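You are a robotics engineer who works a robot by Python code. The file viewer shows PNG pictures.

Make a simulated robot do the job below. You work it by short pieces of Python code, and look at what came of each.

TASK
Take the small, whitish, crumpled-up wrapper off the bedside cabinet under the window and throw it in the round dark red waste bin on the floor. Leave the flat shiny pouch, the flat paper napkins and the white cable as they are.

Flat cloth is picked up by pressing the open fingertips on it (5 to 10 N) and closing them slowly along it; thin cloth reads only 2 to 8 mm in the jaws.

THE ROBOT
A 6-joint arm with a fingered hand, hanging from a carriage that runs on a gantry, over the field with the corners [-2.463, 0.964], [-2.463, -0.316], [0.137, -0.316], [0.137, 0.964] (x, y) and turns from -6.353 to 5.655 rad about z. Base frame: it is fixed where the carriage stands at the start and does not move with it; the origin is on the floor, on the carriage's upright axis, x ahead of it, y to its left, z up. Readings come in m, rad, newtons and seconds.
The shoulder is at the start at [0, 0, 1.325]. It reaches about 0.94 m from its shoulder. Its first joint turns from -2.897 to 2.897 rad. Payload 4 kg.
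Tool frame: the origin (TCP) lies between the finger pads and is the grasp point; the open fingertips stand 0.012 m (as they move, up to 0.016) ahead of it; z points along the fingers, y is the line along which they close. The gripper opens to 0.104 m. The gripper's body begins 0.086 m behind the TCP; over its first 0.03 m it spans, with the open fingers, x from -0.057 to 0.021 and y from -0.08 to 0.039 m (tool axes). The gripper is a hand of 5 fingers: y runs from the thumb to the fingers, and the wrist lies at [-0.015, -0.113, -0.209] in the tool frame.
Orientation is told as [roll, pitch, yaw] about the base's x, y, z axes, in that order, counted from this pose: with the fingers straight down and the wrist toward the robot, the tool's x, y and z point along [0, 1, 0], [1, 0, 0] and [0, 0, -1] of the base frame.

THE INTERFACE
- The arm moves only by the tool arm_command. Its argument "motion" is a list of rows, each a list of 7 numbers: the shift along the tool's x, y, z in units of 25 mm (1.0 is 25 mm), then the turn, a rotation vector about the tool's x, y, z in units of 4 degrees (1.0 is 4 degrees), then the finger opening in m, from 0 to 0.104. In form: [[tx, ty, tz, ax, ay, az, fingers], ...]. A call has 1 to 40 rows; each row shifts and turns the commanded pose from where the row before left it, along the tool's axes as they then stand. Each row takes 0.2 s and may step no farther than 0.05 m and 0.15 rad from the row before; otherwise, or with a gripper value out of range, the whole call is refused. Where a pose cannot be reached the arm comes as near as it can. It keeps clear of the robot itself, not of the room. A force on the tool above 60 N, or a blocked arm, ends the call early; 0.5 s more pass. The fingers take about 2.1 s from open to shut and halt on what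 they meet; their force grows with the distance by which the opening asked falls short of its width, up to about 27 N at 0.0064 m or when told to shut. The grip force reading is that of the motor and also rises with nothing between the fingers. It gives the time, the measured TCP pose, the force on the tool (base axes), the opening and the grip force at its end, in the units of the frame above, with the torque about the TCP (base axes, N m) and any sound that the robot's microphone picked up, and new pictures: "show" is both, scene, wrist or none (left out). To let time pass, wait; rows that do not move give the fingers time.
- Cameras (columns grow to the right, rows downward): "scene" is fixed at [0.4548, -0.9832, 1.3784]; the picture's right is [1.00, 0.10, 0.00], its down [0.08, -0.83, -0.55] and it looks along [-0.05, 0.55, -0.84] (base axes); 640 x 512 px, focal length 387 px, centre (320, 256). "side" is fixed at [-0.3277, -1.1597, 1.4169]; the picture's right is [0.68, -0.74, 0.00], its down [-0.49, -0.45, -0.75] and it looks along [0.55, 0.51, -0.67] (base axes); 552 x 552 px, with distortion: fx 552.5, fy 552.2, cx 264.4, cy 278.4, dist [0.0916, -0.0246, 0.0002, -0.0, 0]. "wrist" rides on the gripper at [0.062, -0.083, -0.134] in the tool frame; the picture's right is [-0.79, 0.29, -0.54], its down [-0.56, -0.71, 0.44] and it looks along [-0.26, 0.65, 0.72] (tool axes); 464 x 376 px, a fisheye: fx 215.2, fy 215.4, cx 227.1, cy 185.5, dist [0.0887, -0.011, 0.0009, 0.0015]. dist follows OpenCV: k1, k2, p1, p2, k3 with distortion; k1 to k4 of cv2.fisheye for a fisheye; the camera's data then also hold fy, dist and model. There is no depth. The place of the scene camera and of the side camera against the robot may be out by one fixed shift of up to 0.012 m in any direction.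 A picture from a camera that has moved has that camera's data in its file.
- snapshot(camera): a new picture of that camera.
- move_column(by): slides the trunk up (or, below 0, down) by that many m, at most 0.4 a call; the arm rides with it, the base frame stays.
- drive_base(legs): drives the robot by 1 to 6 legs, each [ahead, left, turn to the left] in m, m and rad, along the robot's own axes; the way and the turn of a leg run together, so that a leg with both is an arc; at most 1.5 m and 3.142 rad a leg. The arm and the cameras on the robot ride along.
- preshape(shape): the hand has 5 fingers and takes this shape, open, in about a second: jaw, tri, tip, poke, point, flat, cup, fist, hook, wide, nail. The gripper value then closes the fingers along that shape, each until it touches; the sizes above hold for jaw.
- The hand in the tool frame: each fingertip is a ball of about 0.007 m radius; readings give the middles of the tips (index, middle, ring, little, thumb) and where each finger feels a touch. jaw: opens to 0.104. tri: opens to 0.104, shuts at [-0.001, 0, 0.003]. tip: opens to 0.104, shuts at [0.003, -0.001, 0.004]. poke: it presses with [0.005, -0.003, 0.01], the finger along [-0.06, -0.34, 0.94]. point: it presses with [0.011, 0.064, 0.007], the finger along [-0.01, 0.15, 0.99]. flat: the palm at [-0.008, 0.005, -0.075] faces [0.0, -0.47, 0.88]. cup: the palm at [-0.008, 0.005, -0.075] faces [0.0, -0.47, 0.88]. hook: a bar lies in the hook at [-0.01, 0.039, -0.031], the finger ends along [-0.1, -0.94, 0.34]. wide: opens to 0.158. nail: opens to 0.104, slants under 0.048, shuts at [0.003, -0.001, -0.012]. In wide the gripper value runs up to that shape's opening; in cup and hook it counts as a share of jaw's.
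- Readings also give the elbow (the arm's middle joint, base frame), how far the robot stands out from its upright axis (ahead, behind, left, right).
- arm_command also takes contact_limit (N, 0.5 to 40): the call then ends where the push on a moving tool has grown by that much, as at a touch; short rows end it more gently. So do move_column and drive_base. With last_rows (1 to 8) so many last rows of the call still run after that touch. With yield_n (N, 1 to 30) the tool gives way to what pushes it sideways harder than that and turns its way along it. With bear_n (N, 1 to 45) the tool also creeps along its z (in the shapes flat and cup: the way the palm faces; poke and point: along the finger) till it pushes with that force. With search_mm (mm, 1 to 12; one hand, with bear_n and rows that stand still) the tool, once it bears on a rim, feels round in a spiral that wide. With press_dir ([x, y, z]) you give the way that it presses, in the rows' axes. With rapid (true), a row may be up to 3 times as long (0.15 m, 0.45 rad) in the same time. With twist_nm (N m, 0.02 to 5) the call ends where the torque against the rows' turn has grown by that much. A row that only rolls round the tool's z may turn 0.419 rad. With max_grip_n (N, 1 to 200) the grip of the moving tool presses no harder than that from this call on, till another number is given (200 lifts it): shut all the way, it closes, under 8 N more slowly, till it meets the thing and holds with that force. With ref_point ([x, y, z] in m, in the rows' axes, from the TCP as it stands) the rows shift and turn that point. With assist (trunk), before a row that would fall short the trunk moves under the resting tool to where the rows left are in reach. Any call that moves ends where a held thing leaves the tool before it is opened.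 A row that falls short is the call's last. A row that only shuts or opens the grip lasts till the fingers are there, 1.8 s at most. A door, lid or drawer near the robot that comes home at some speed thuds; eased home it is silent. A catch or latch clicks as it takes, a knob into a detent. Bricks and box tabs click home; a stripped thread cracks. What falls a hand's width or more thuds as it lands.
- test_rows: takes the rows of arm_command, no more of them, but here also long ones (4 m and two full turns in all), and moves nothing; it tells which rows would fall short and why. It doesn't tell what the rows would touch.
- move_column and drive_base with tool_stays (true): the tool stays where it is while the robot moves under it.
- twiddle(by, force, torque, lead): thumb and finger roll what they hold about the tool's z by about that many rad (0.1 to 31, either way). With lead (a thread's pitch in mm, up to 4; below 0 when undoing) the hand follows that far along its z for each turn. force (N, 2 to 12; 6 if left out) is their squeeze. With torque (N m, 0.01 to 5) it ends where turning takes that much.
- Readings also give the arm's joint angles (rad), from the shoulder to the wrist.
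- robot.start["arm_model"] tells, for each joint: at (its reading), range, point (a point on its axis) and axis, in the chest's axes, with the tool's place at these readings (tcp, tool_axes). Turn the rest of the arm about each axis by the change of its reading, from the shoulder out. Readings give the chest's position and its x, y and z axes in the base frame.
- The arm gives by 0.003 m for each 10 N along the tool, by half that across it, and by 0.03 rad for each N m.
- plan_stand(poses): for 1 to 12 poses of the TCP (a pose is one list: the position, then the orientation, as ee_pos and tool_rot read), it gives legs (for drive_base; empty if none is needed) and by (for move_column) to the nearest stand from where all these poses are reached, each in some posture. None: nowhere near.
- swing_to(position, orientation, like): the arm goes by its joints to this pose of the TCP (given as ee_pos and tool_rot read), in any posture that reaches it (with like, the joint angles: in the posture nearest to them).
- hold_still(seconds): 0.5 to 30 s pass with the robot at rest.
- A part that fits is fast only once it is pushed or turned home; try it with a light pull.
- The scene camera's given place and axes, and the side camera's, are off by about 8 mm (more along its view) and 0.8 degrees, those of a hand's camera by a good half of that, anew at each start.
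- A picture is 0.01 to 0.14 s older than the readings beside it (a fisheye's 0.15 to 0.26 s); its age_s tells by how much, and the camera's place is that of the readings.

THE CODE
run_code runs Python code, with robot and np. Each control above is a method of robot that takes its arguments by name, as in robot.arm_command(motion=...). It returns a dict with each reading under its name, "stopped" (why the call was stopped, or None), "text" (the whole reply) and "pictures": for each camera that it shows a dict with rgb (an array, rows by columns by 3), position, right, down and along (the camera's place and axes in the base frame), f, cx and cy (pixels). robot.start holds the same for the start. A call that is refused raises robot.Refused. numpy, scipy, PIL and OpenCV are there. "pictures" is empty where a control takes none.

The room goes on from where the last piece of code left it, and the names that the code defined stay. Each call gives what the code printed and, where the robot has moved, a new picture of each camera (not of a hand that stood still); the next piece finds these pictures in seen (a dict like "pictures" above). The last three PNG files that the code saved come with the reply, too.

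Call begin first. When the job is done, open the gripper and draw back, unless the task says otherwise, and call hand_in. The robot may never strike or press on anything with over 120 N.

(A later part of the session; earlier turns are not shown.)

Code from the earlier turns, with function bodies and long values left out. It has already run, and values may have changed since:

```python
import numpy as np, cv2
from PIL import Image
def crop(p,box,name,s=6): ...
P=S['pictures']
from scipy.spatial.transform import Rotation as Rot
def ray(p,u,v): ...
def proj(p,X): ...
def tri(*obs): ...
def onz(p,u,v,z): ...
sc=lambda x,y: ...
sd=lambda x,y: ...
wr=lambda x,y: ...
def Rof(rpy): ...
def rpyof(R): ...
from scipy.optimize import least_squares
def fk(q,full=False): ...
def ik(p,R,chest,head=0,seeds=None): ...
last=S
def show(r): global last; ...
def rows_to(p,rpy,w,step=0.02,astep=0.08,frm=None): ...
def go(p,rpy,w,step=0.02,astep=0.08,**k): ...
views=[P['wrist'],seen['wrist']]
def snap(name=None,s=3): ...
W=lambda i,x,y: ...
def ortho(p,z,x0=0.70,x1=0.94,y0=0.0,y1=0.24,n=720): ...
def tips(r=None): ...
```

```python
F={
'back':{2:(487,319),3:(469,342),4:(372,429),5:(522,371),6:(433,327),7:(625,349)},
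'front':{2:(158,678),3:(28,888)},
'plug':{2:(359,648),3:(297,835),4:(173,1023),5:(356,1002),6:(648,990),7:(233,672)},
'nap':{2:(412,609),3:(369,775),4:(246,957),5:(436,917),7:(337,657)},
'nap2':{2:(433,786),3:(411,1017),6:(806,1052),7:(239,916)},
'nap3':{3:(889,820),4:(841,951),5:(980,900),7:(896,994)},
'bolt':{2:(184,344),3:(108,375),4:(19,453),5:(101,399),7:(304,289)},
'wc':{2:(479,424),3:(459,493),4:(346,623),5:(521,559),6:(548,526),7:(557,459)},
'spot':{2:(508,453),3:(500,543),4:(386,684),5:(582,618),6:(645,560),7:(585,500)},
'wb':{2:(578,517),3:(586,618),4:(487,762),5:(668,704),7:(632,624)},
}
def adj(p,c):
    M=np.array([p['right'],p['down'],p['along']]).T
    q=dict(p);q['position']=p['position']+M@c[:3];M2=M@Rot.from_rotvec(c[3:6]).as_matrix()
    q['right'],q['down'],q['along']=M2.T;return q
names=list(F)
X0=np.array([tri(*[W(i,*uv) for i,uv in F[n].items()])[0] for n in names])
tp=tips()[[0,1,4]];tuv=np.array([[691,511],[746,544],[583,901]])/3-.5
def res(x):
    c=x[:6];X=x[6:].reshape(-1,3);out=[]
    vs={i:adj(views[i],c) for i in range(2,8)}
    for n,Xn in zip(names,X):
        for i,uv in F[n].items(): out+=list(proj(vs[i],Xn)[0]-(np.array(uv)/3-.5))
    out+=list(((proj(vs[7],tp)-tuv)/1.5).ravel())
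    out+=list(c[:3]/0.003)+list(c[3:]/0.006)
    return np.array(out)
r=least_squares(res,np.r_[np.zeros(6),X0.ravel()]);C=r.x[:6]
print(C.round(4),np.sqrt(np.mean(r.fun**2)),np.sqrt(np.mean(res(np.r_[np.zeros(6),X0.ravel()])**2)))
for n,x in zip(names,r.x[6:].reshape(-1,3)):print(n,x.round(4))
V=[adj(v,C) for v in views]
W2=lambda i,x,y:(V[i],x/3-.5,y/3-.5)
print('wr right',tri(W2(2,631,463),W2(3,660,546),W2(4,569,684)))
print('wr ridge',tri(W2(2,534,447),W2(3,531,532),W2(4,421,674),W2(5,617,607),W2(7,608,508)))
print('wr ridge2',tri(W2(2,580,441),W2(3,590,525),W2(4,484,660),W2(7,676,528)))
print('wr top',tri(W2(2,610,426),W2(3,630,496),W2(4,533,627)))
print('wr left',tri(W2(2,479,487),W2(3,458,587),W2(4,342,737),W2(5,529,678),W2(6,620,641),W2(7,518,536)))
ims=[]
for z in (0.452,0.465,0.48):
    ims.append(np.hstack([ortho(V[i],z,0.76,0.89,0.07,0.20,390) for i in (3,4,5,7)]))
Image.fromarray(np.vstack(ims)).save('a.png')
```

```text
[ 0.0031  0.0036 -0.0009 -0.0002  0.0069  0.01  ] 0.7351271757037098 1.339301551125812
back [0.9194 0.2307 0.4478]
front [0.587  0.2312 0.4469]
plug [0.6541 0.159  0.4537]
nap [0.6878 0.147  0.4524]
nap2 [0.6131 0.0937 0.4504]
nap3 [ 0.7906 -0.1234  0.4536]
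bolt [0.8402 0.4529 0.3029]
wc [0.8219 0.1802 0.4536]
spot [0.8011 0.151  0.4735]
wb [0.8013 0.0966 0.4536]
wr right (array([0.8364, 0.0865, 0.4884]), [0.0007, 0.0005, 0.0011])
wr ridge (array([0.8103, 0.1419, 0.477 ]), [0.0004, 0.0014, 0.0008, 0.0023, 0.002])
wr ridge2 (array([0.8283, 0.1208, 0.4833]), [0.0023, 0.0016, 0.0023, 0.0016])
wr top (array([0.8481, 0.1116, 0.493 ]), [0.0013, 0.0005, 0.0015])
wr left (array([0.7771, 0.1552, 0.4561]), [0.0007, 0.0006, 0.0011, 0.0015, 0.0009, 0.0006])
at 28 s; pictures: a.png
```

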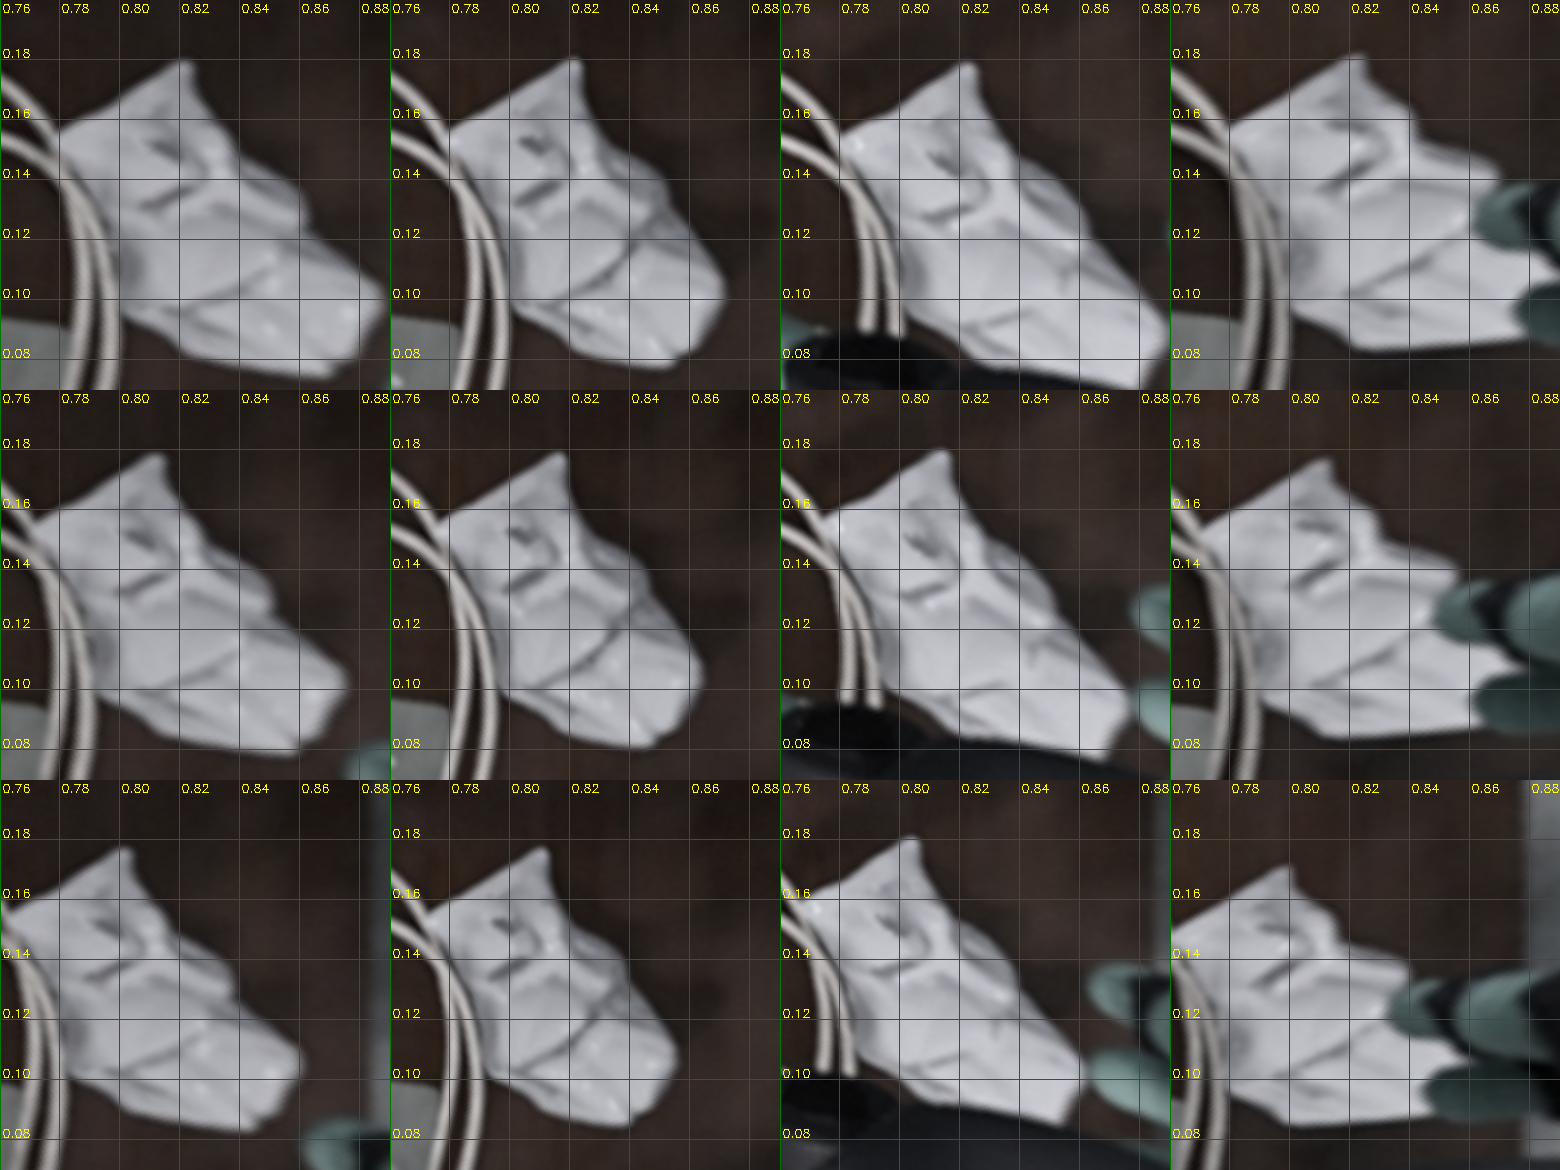

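```python
show(robot.drive_base(legs=[[0.01,0.02,0]]))
show(robot.move_column(by=-0.004))
for w in (0.08,0.07,0.06,0.05,0.04,0.03,0.075):
    r=robot.arm_command(motion=[[0,0,0,0,0,0,w]]*2);last=r
    print(w,r['width'],[r['fingertips'][i] for i in (0,1,4)])
for yaw in (0.25,0.35,0.45):
  for pit in (0,-0.06,-0.12):
    e,q=ik([0.825,0.126,0.465],Rof([0,pit,yaw]),np.array(last['chest position']))
    print(yaw,pit,round(e,4),q.round(2),robot.test_rows(motion=rows_to([0.825,0.126,0.465],[0,pit,yaw],0.075))['text'].split('\n')[0][:100])
```

```text
{'stopped': None, 'ee_pos': [0.7335, 0.0993, 0.5467], 'tool_rot': [-0.001, -0.001, 0.447], 'force': [-0.6, -0.5, -0.4], 'width': 0.1039, 'finger_force': 0.0, 'joint angles': [0.18, 0.456, 0.0, 1.316, -0.838, -1.075, 0.246], 'robot x, y, heading': [0.1379, 0.0675, -0.001], 'chest position': [0.1381, 0.0707, 1.0548], 'trunk travel left (down, up)': [-0.004, 0.594]}
{'stopped': None, 'ee_pos': [0.7345, 0.0994, 0.5426], 'tool_rot': [-0.001, -0.001, 0.447], 'force': [0.1, 0.3, -0.1], 'width': 0.1039, 'finger_force': 0.0, 'joint angles': [0.18, 0.456, 0.0, 1.311, -0.831, -1.072, 0.239], 'robot x, y, heading': [0.1379, 0.0675, -0.001], 'chest position': [0.1383, 0.0704, 1.0522], 'trunk travel left (down, up)': [0.0, 0.598]}
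0.08 0.0812 [[0.0099, 0.0465, 0.0041], [-0.0102, 0.0469, 0.0038], [0.0, -0.0473, 0.0038]]
0.07 0.0724 [[0.0092, 0.0429, 0.0044], [-0.0101, 0.0416, 0.0048], [0.0002, -0.0431, 0.0027]]
0.06 0.062 [[0.0085, 0.037, 0.0038], [-0.0093, 0.0368, 0.004], [-0.0003, -0.0376, 0.004]]
0.05 0.0505 [[0.008, 0.0318, 0.0039], [-0.0101, 0.0326, 0.0039], [-0.0008, -0.033, 0.0031]]
0.04 0.039 [[0.0072, 0.0271, 0.0042], [-0.0097, 0.0265, 0.0042], [-0.0005, -0.0275, 0.0035]]
0.03 0.0303 [[0.0075, 0.0218, 0.004], [-0.0094, 0.0218, 0.0032], [0.0003, -0.0225, 0.0036]]
0.075 0.0738 [[0.0099, 0.0435, 0.0036], [-0.0103, 0.0446, 0.0043], [-0.0005, -0.0462, 0.0032]]
0.25 0 0.0 [ 0.    0.74  0.    0.55 -0.19 -0.65 -0.09] every row is in reach
0.25 -0.06 0.0 [ 0.01  0.68  0.    0.64 -0.21 -0.62 -0.08] every row is in reach
0.25 -0.12 0.0 [ 0.02  0.63  0.    0.7  -0.22 -0.57 -0.07] every row is in reach
0.35 0 0.0 [ 0.03  0.79  0.    0.44 -0.28 -0.61 -0.15] every row is in reach
0.35 -0.06 0.0 [ 0.04  0.73  0.    0.55 -0.3  -0.59 -0.13] every row is in reach
0.35 -0.12 0.0 [ 0.05  0.68  0.    0.62 -0.33 -0.55 -0.13] every row is in reach
0.45 0 0.0013 [ 0.06  0.91  0.    0.2  -0.34 -0.5  -0.25] every row is in reach
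0.45 -0.06 0.0 [ 0.07  0.81  0.    0.39 -0.38 -0.53 -0.21] every row is in reach
0.45 -0.12 0.0 [ 0.09  0.75  0.    0.48 -0.42 -0.5  -0.2 ] every row is in reach
at 38 s; pictures: scene, wrist, side
```

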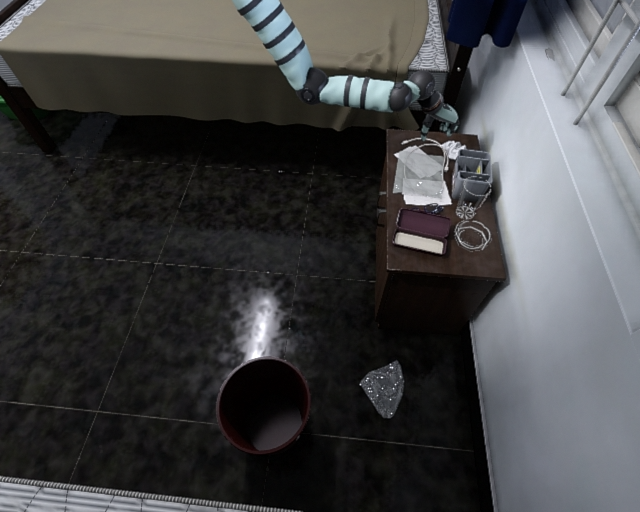

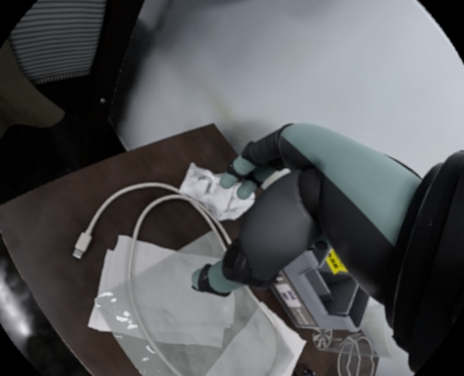

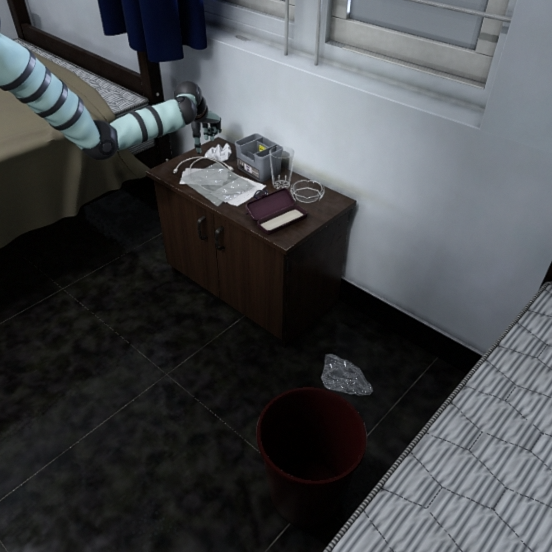

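```python
def marked(name,pts=None):
    v=snap();a=adj(v,C);V.append(a)
    im=cv2.resize(v['rgb'],None,fx=3,fy=3,interpolation=cv2.INTER_CUBIC)
    if pts is not None:
        for u in (proj(a,pts)+.5)*3: cv2.circle(im,(int(u[0]),int(u[1])),4,(255,0,0),-1)
    Image.fromarray(im[350:1050,350:1000]).resize((975,1050),Image.BICUBIC).save(name)
go([0.824,0.128,0.53],[0,0,0.35],0.08,step=0.012)
t=tips()[[0,1,4]];print(t.round(4));t[:,2]=0.466
marked('a.png',t)
```

```text
{'stopped': None, 'ee_pos': [0.8246, 0.1279, 0.5295], 'tool_rot': [0.001, 0.003, 0.348], 'force': [1.1, -0.8, -0.1], 'width': 0.0786, 'finger_force': 0.1, 'joint angles': [0.037, 0.688, 0.0, 0.855, -0.375, -0.904, -0.016], 'robot x, y, heading': [0.1379, 0.0675, -0.001], 'chest position': [0.1381, 0.0703, 1.0522], 'trunk travel left (down, up)': [0.0, 0.598]}
[[0.8652 0.1527 0.525 ]
 [0.8726 0.1352 0.5254]
 [0.7786 0.111  0.527 ]]
view 8
at 41 s; pictures: scene, wrist, side, a.png
```

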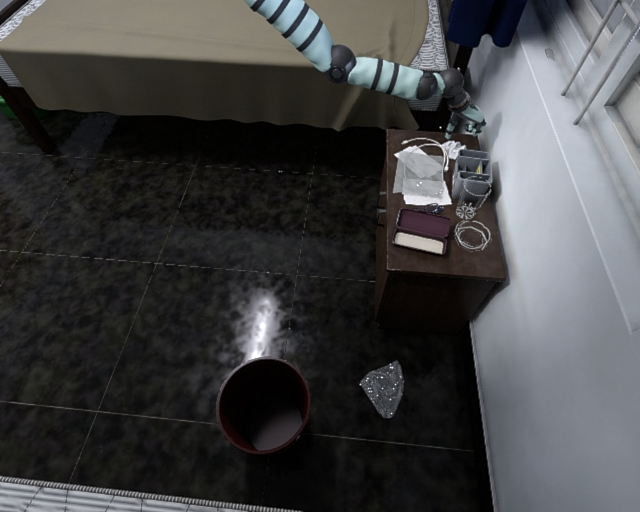

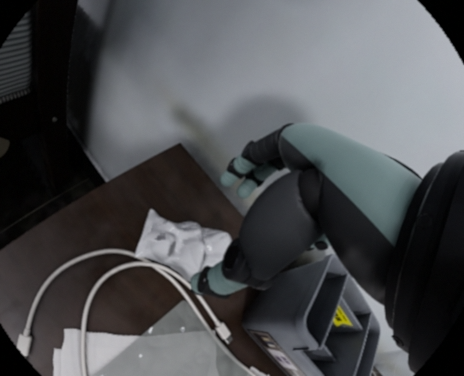

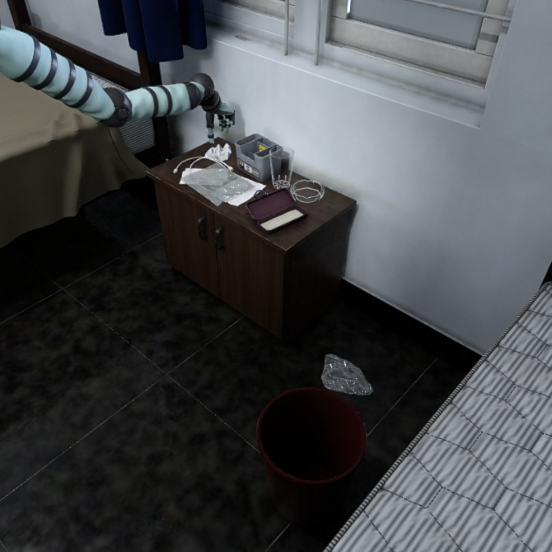

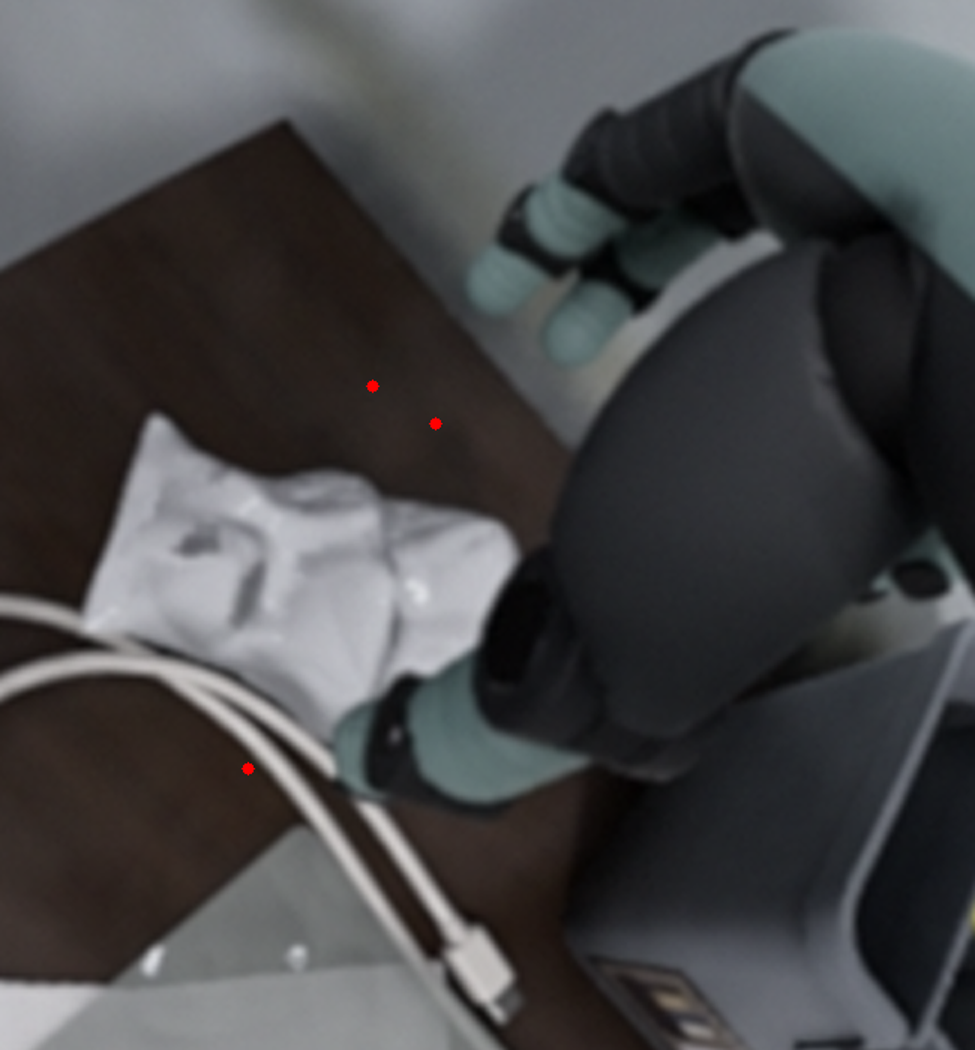

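```python
go([0.826,0.129,0.505],[0,0,0.35],0.066,step=0.008)
r=go([0.826,0.129,0.476],[0,0,0.35],0.066,step=0.004,contact_limit=3)
print(r['text'])
t=tips()[[0,1,4]];print(t.round(4));t[:,2]=0.455
marked('a.png',t)
```

```text
{'stopped': None, 'ee_pos': [0.8247, 0.1298, 0.5049], 'tool_rot': [0.001, 0.003, 0.348], 'force': [-0.2, 0.5, -0.1], 'width': 0.0653, 'finger_force': 0.0, 'joint angles': [0.03, 0.709, 0.0, 0.742, -0.33, -0.815, -0.066], 'robot x, y, heading': [0.1379, 0.0675, -0.001], 'chest position': [0.1383, 0.0704, 1.0522], 'trunk travel left (down, up)': [0.0, 0.598]}
{'stopped': None, 'ee_pos': [0.8253, 0.1277, 0.4764], 'tool_rot': [-0.002, -0.005, 0.354], 'force': [-0.2, -0.7, -0.4], 'width': 0.0654, 'finger_force': 0.0, 'joint angles': [0.03, 0.759, 0.0, 0.548, -0.295, -0.674, -0.127], 'robot x, y, heading': [0.1379, 0.0675, -0.001], 'chest position': [0.1381, 0.0705, 1.0522], 'trunk travel left (down, up)': [0.0, 0.598]}
time_s: 44.2
ee_pos: [0.8253, 0.1277, 0.4764]
tool_rot: [-0.002, -0.005, 0.354]
force: [-0.2, -0.7, -0.4]
torque: [0.03, -0.01, 0.0]
width: 0.0654
finger_force: 0.0
shape: tri
fingertips: [[0.0089, 0.0398, 0.0041], [-0.0103, 0.0397, 0.0044], [-0.0261, -0.0069, -0.0558], [-0.0418, -0.0104, -0.0622], [0.0, -0.0403, 0.0031]]
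joint angles: [0.03, 0.759, 0.0, 0.548, -0.295, -0.674, -0.127]
elbow: [0.4252, 0.0626, 0.8037]
joints allow a turn about the tool's z of: [0.873, 0.0]
trunk travel left (down, up): [0.0, 0.598]
robot x, y, heading: [0.1379, 0.0675, -0.001]
stands out: [0.761, 0.094, 0.099, 0.094]
chest position: [0.1381, 0.0705, 1.0522]
chest axes: [[1.0, -0.0029, -0.0001], [0.0029, 1.0, 0.0], [0.0001, 0.0, 1.0]]
[[0.8596 0.1498 0.4725]
 [0.8661 0.1318 0.4722]
 [0.7875 0.1137 0.4731]]
view 9
at 45 s; pictures: scene, wrist, side, a.png
```

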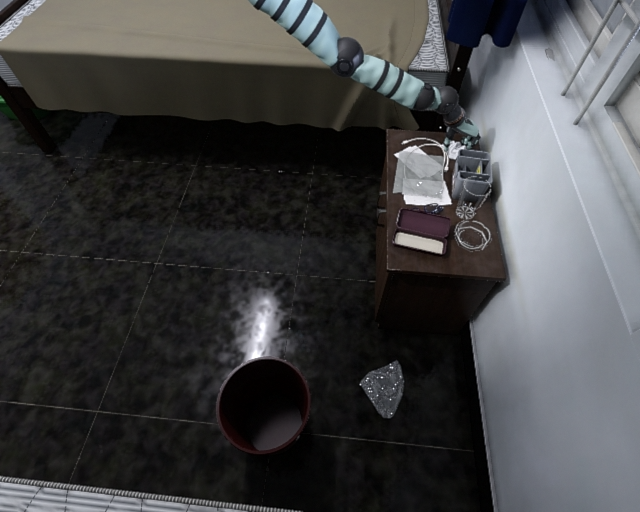

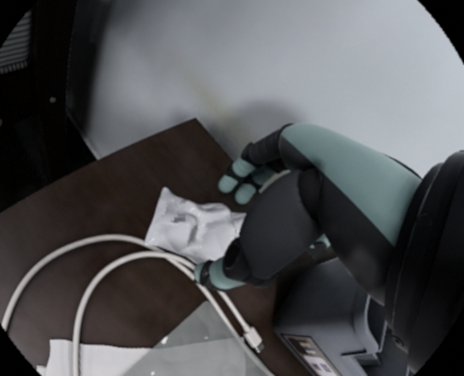

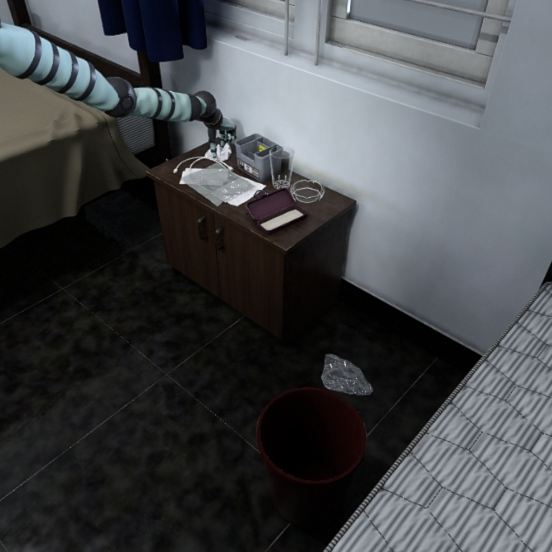

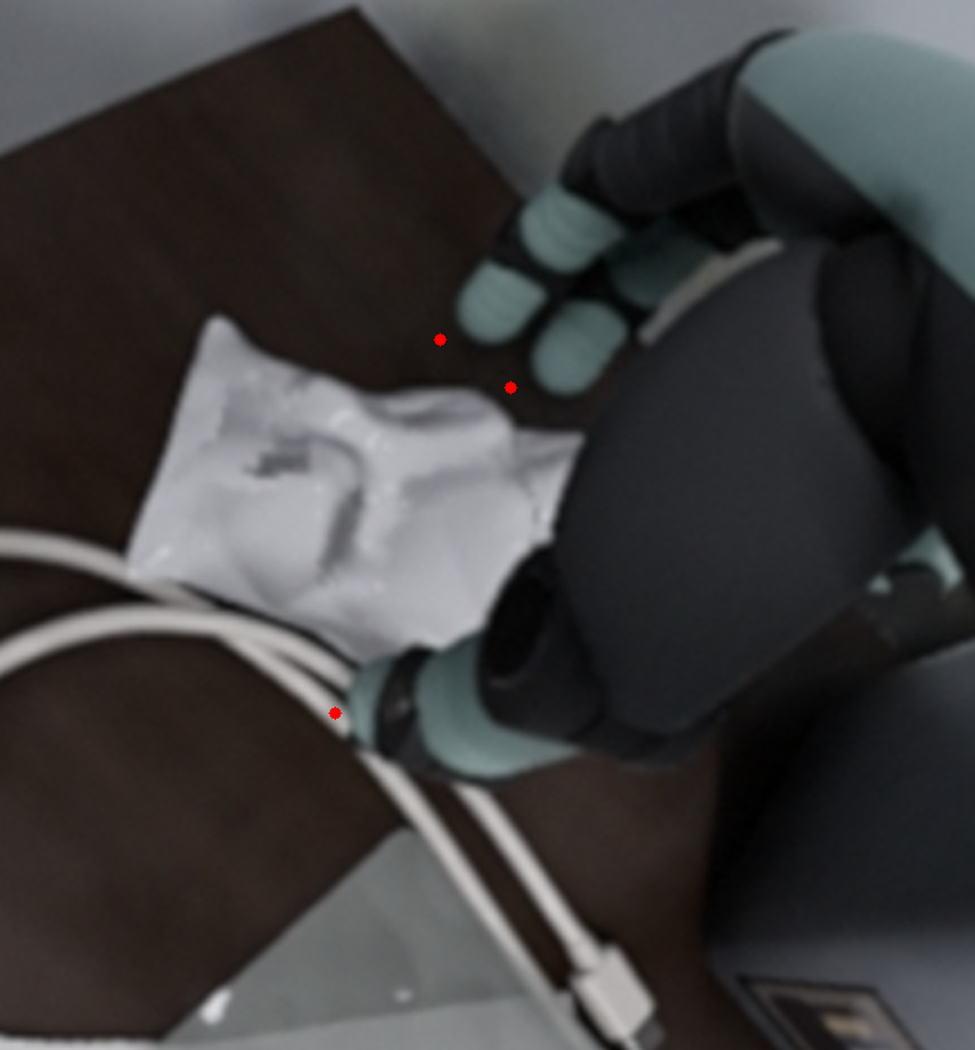

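```python
r=go([0.827,0.1285,0.4700],[0,0,0.35],0.066,step=0.002,contact_limit=2)
r=show(robot.arm_command(motion=[[0,0,0,0,0,0,w] for w in (0.06,0.055,0.05,0.046,0.046)],max_grip_n=5))
print(r['text'])
t=tips()[[0,1,4]];print(t.round(4));t[:,2]=0.455
marked('a.png',t)
```

```text
{'stopped': None, 'ee_pos': [0.8293, 0.1284, 0.4687], 'tool_rot': [-0.002, -0.005, 0.354], 'force': [0.3, -0.7, 0.1], 'width': 0.0654, 'finger_force': 0.1, 'joint angles': [0.028, 0.805, 0.0, 0.436, -0.279, -0.609, -0.15], 'robot x, y, heading': [0.1379, 0.0675, -0.001], 'chest position': [0.1382, 0.0703, 1.0522], 'trunk travel left (down, up)': [0.0, 0.598]}
{'stopped': None, 'ee_pos': [0.8295, 0.1286, 0.469], 'tool_rot': [-0.002, -0.005, 0.354], 'force': [-0.1, 0.4, 0.8], 'width': 0.0384, 'finger_force': 1.6, 'joint angles': [0.028, 0.805, 0.0, 0.438, -0.279, -0.609, -0.15], 'robot x, y, heading': [0.1379, 0.0675, -0.001], 'chest position': [0.1382, 0.0704, 1.0522], 'trunk travel left (down, up)': [0.0, 0.598]}
time_s: 48.0
ee_pos: [0.8295, 0.1286, 0.469]
tool_rot: [-0.002, -0.005, 0.354]
force: [-0.1, 0.4, 0.8]
mean force: [-0.13, 0.22, -0.09]
torque: [-0.04, -0.04, 0.02]
width: 0.0384
finger_force: 1.6
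shape: tri
fingertips: [[0.0078, 0.0253, 0.0041], [-0.0097, 0.0274, 0.0044], [-0.0262, -0.0069, -0.0611], [-0.0421, -0.0092, -0.067], [0.0002, -0.0243, 0.0013]]
joint angles: [0.028, 0.805, 0.0, 0.438, -0.279, -0.609, -0.15]
elbow: [0.4388, 0.06, 0.8192]
joints allow a turn about the tool's z of: [0.698, 0.0]
trunk travel left (down, up): [0.0, 0.598]
robot x, y, heading: [0.1379, 0.0675, -0.001]
stands out: [0.756, 0.094, 0.099, 0.094]
chest position: [0.1382, 0.0704, 1.0522]
chest axes: [[1.0, -0.0029, 0.0], [0.0029, 1.0, 0.0], [0.0, 0.0, 1.0]]
[[0.8505 0.1447 0.465 ]
 [0.8586 0.129  0.4648]
 [0.8066 0.1204 0.4676]]
view 10
at 49 s; pictures: scene, wrist, side, a.png
```

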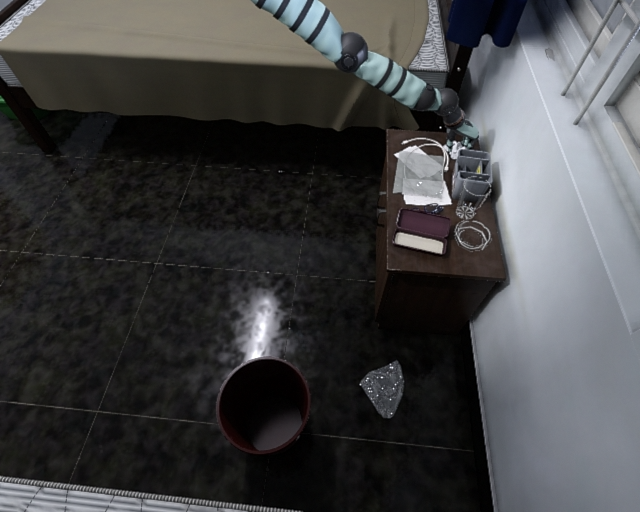

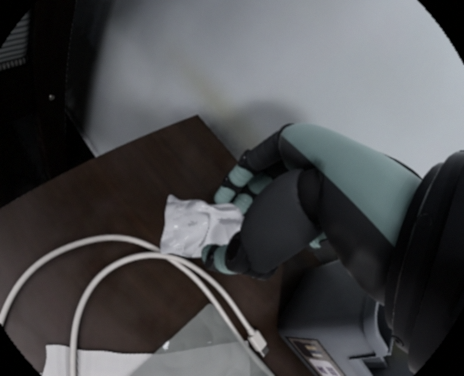

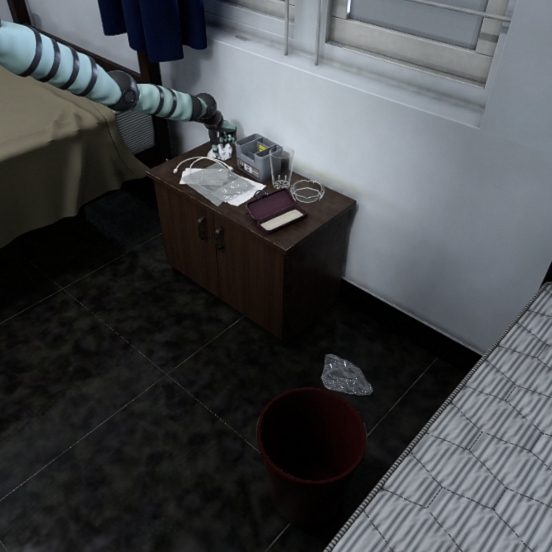

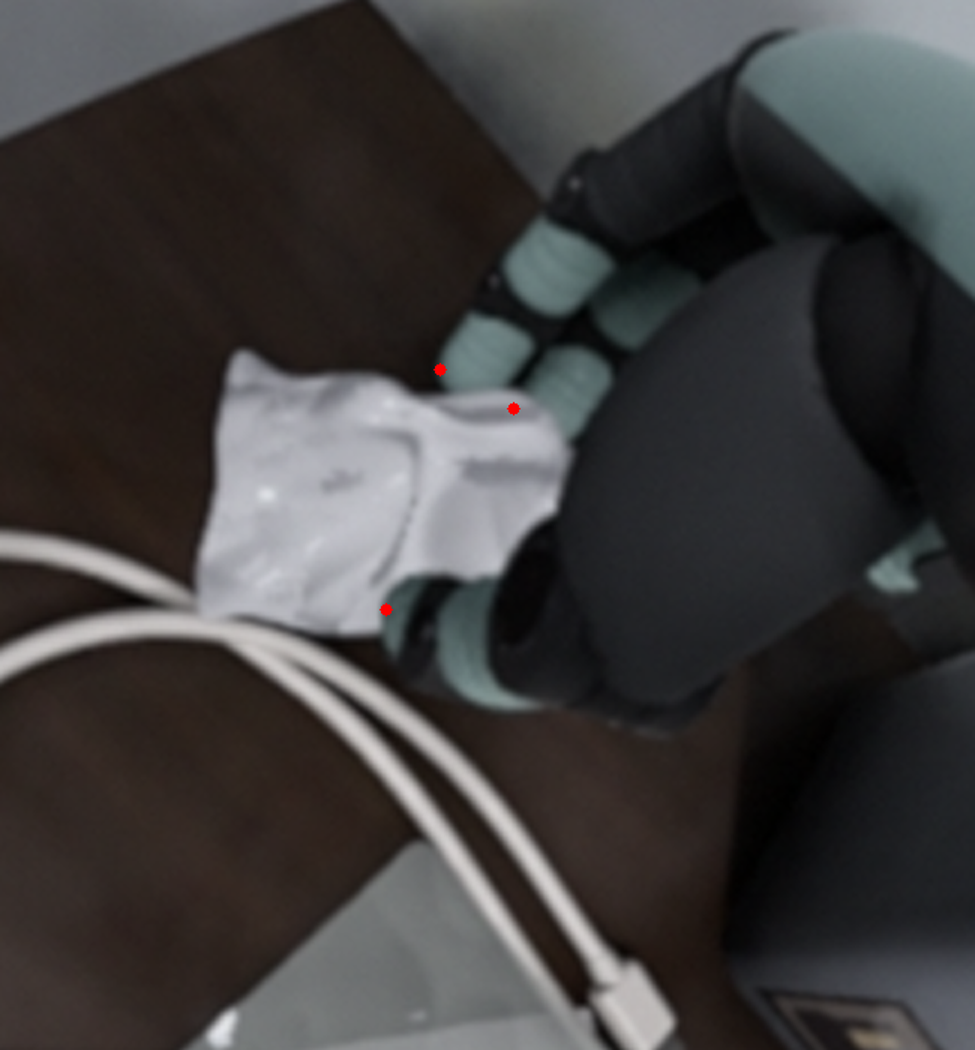

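```python
r=show(robot.arm_command(motion=[[0,0,0,0,0,0,0.0]]*4,max_grip_n=5))
print(r['text'])
marked('a.png')
```

```text
{'stopped': None, 'ee_pos': [0.8295, 0.1286, 0.4691], 'tool_rot': [-0.002, -0.005, 0.354], 'force': [-0.2, 0.6, 0.0], 'width': 0.0239, 'finger_force': 4.8, 'joint angles': [0.028, 0.805, 0.0, 0.438, -0.279, -0.609, -0.15], 'robot x, y, heading': [0.1379, 0.0675, -0.001], 'chest position': [0.1383, 0.0704, 1.0522], 'trunk travel left (down, up)': [0.0, 0.598]}
time_s: 49.9
ee_pos: [0.8295, 0.1286, 0.4691]
tool_rot: [-0.002, -0.005, 0.354]
force: [-0.2, 0.6, 0.0]
mean force: [-0.22, 0.02, 0.14]
torque: [0.01, -0.02, 0.02]
width: 0.0239
finger_force: 4.8
shape: tri
fingertips: [[0.0069, 0.0174, 0.0026], [-0.0098, 0.0178, 0.003], [-0.0274, -0.0044, -0.0639], [-0.0414, -0.0078, -0.0695], [-0.0003, -0.0147, 0.0016]]
joint angles: [0.028, 0.805, 0.0, 0.438, -0.279, -0.609, -0.15]
elbow: [0.4388, 0.06, 0.8192]
joints allow a turn about the tool's z of: [0.698, 0.0]
trunk travel left (down, up): [0.0, 0.598]
robot x, y, heading: [0.1379, 0.0675, -0.001]
stands out: [0.751, 0.094, 0.099, 0.094]
chest position: [0.1383, 0.0704, 1.0522]
chest axes: [[1.0, -0.0029, 0.0], [0.0029, 1.0, 0.0], [0.0, 0.0, 1.0]]
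view 11
at 51 s; pictures: scene, wrist, side, a.png
```

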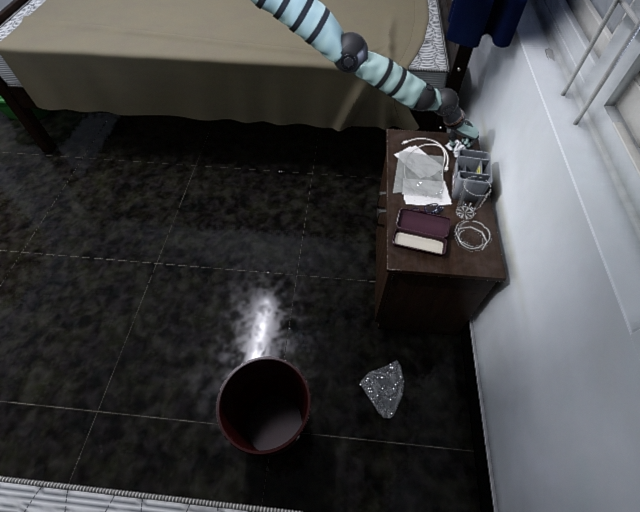

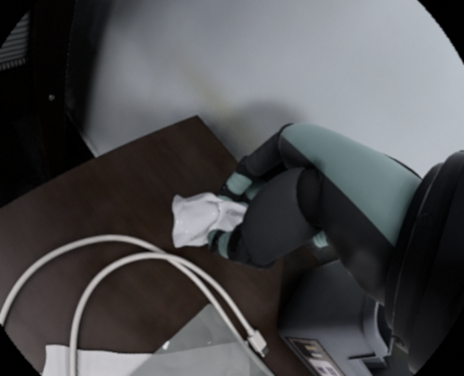

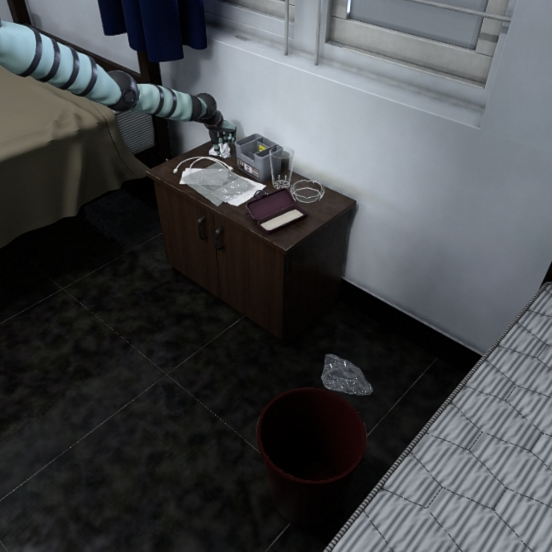

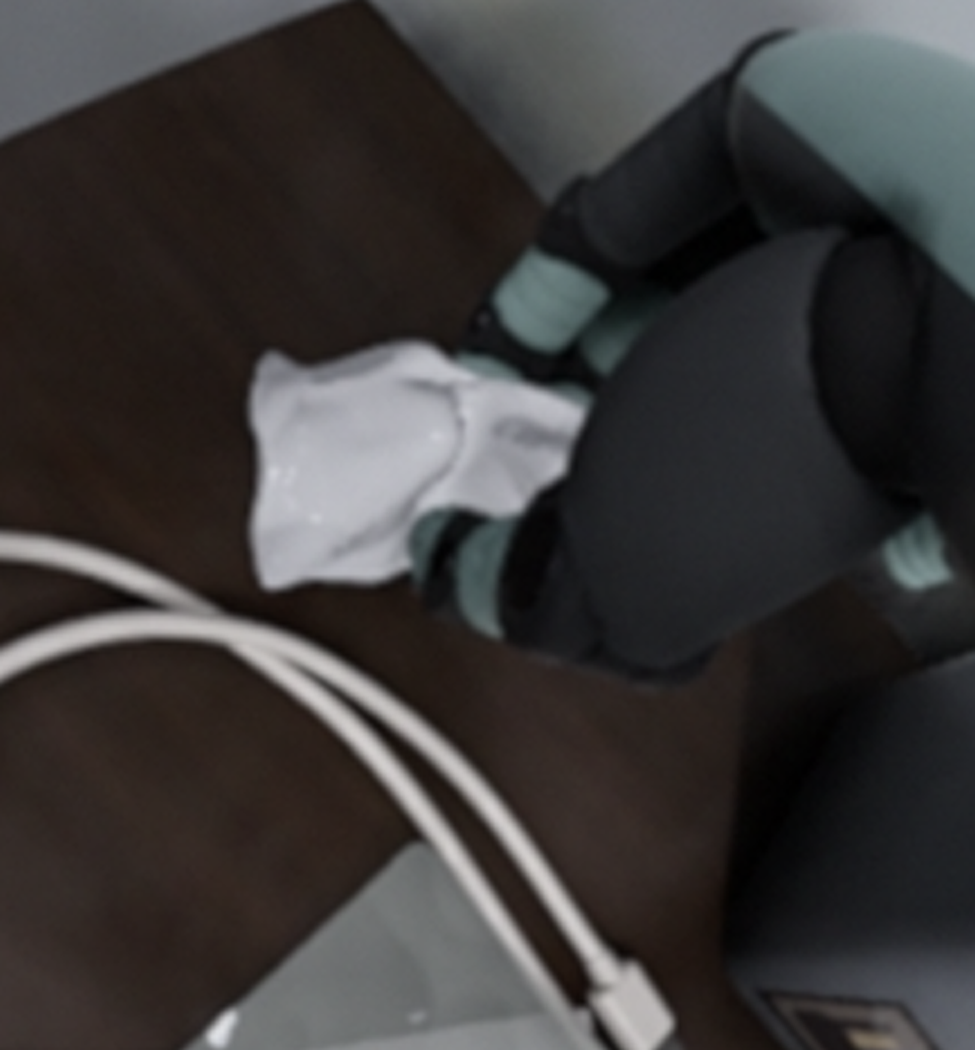

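```python
r=go([0.826,0.1286,0.51],[0,0,0.35],0.0,step=0.005)
marked('a.png')
r=go([0.81,0.125,0.575],[0,0,0.3],0.0,step=0.008)
marked('b.png');print(r['text'])
crop(robot.snapshot(camera='side')['pictures']['side'],(135,75,365,265),'c.png',5)
```

```text
{'stopped': None, 'ee_pos': [0.8241, 0.1283, 0.5099], 'tool_rot': [0.0, 0.002, 0.35], 'force': [0.3, 0.1, 0.2], 'width': 0.0058, 'finger_force': 4.7, 'joint angles': [0.033, 0.702, 0.0, 0.77, -0.342, -0.834, -0.056], 'robot x, y, heading': [0.1379, 0.0675, -0.001], 'chest position': [0.1381, 0.0704, 1.0522], 'trunk travel left (down, up)': [0.0, 0.598]}
view 12
{'stopped': None, 'ee_pos': [0.812, 0.1249, 0.5759], 'tool_rot': [-0.001, 0.005, 0.296], 'force': [-0.2, 0.6, 0.3], 'width': 0.005, 'finger_force': 5.1, 'joint angles': [0.044, 0.63, 0.0, 1.108, -0.442, -1.086, 0.115], 'robot x, y, heading': [0.1379, 0.0675, -0.001], 'chest position': [0.1382, 0.0704, 1.0522], 'trunk travel left (down, up)': [0.0, 0.598]}
view 13
time_s: 56.1
ee_pos: [0.812, 0.1249, 0.5759]
tool_rot: [-0.001, 0.005, 0.296]
force: [-0.2, 0.6, 0.3]
torque: [0.02, 0.01, 0.0]
width: 0.005
finger_force: 5.1
shape: tri
fingertips: [[0.006, 0.0079, 0.0029], [-0.0098, 0.0075, 0.0032], [-0.0274, -0.0044, -0.0639], [-0.0414, -0.0078, -0.0695], [-0.0005, -0.006, 0.0018]]
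joint angles: [0.044, 0.63, 0.0, 1.108, -0.442, -1.086, 0.115]
elbow: [0.3884, 0.0573, 0.7683]
joints allow a turn about the tool's z of: [1.222, -0.524]
trunk travel left (down, up): [0.0, 0.598]
robot x, y, heading: [0.1379, 0.0675, -0.001]
stands out: [0.727, 0.094, 0.103, 0.094]
chest position: [0.1382, 0.0704, 1.0522]
chest axes: [[1.0, -0.0029, 0.0], [0.0029, 1.0, 0.0], [0.0, 0.0, 1.0]]
at 57 s; pictures: scene, wrist, side, a.png, b.png, c.png
```

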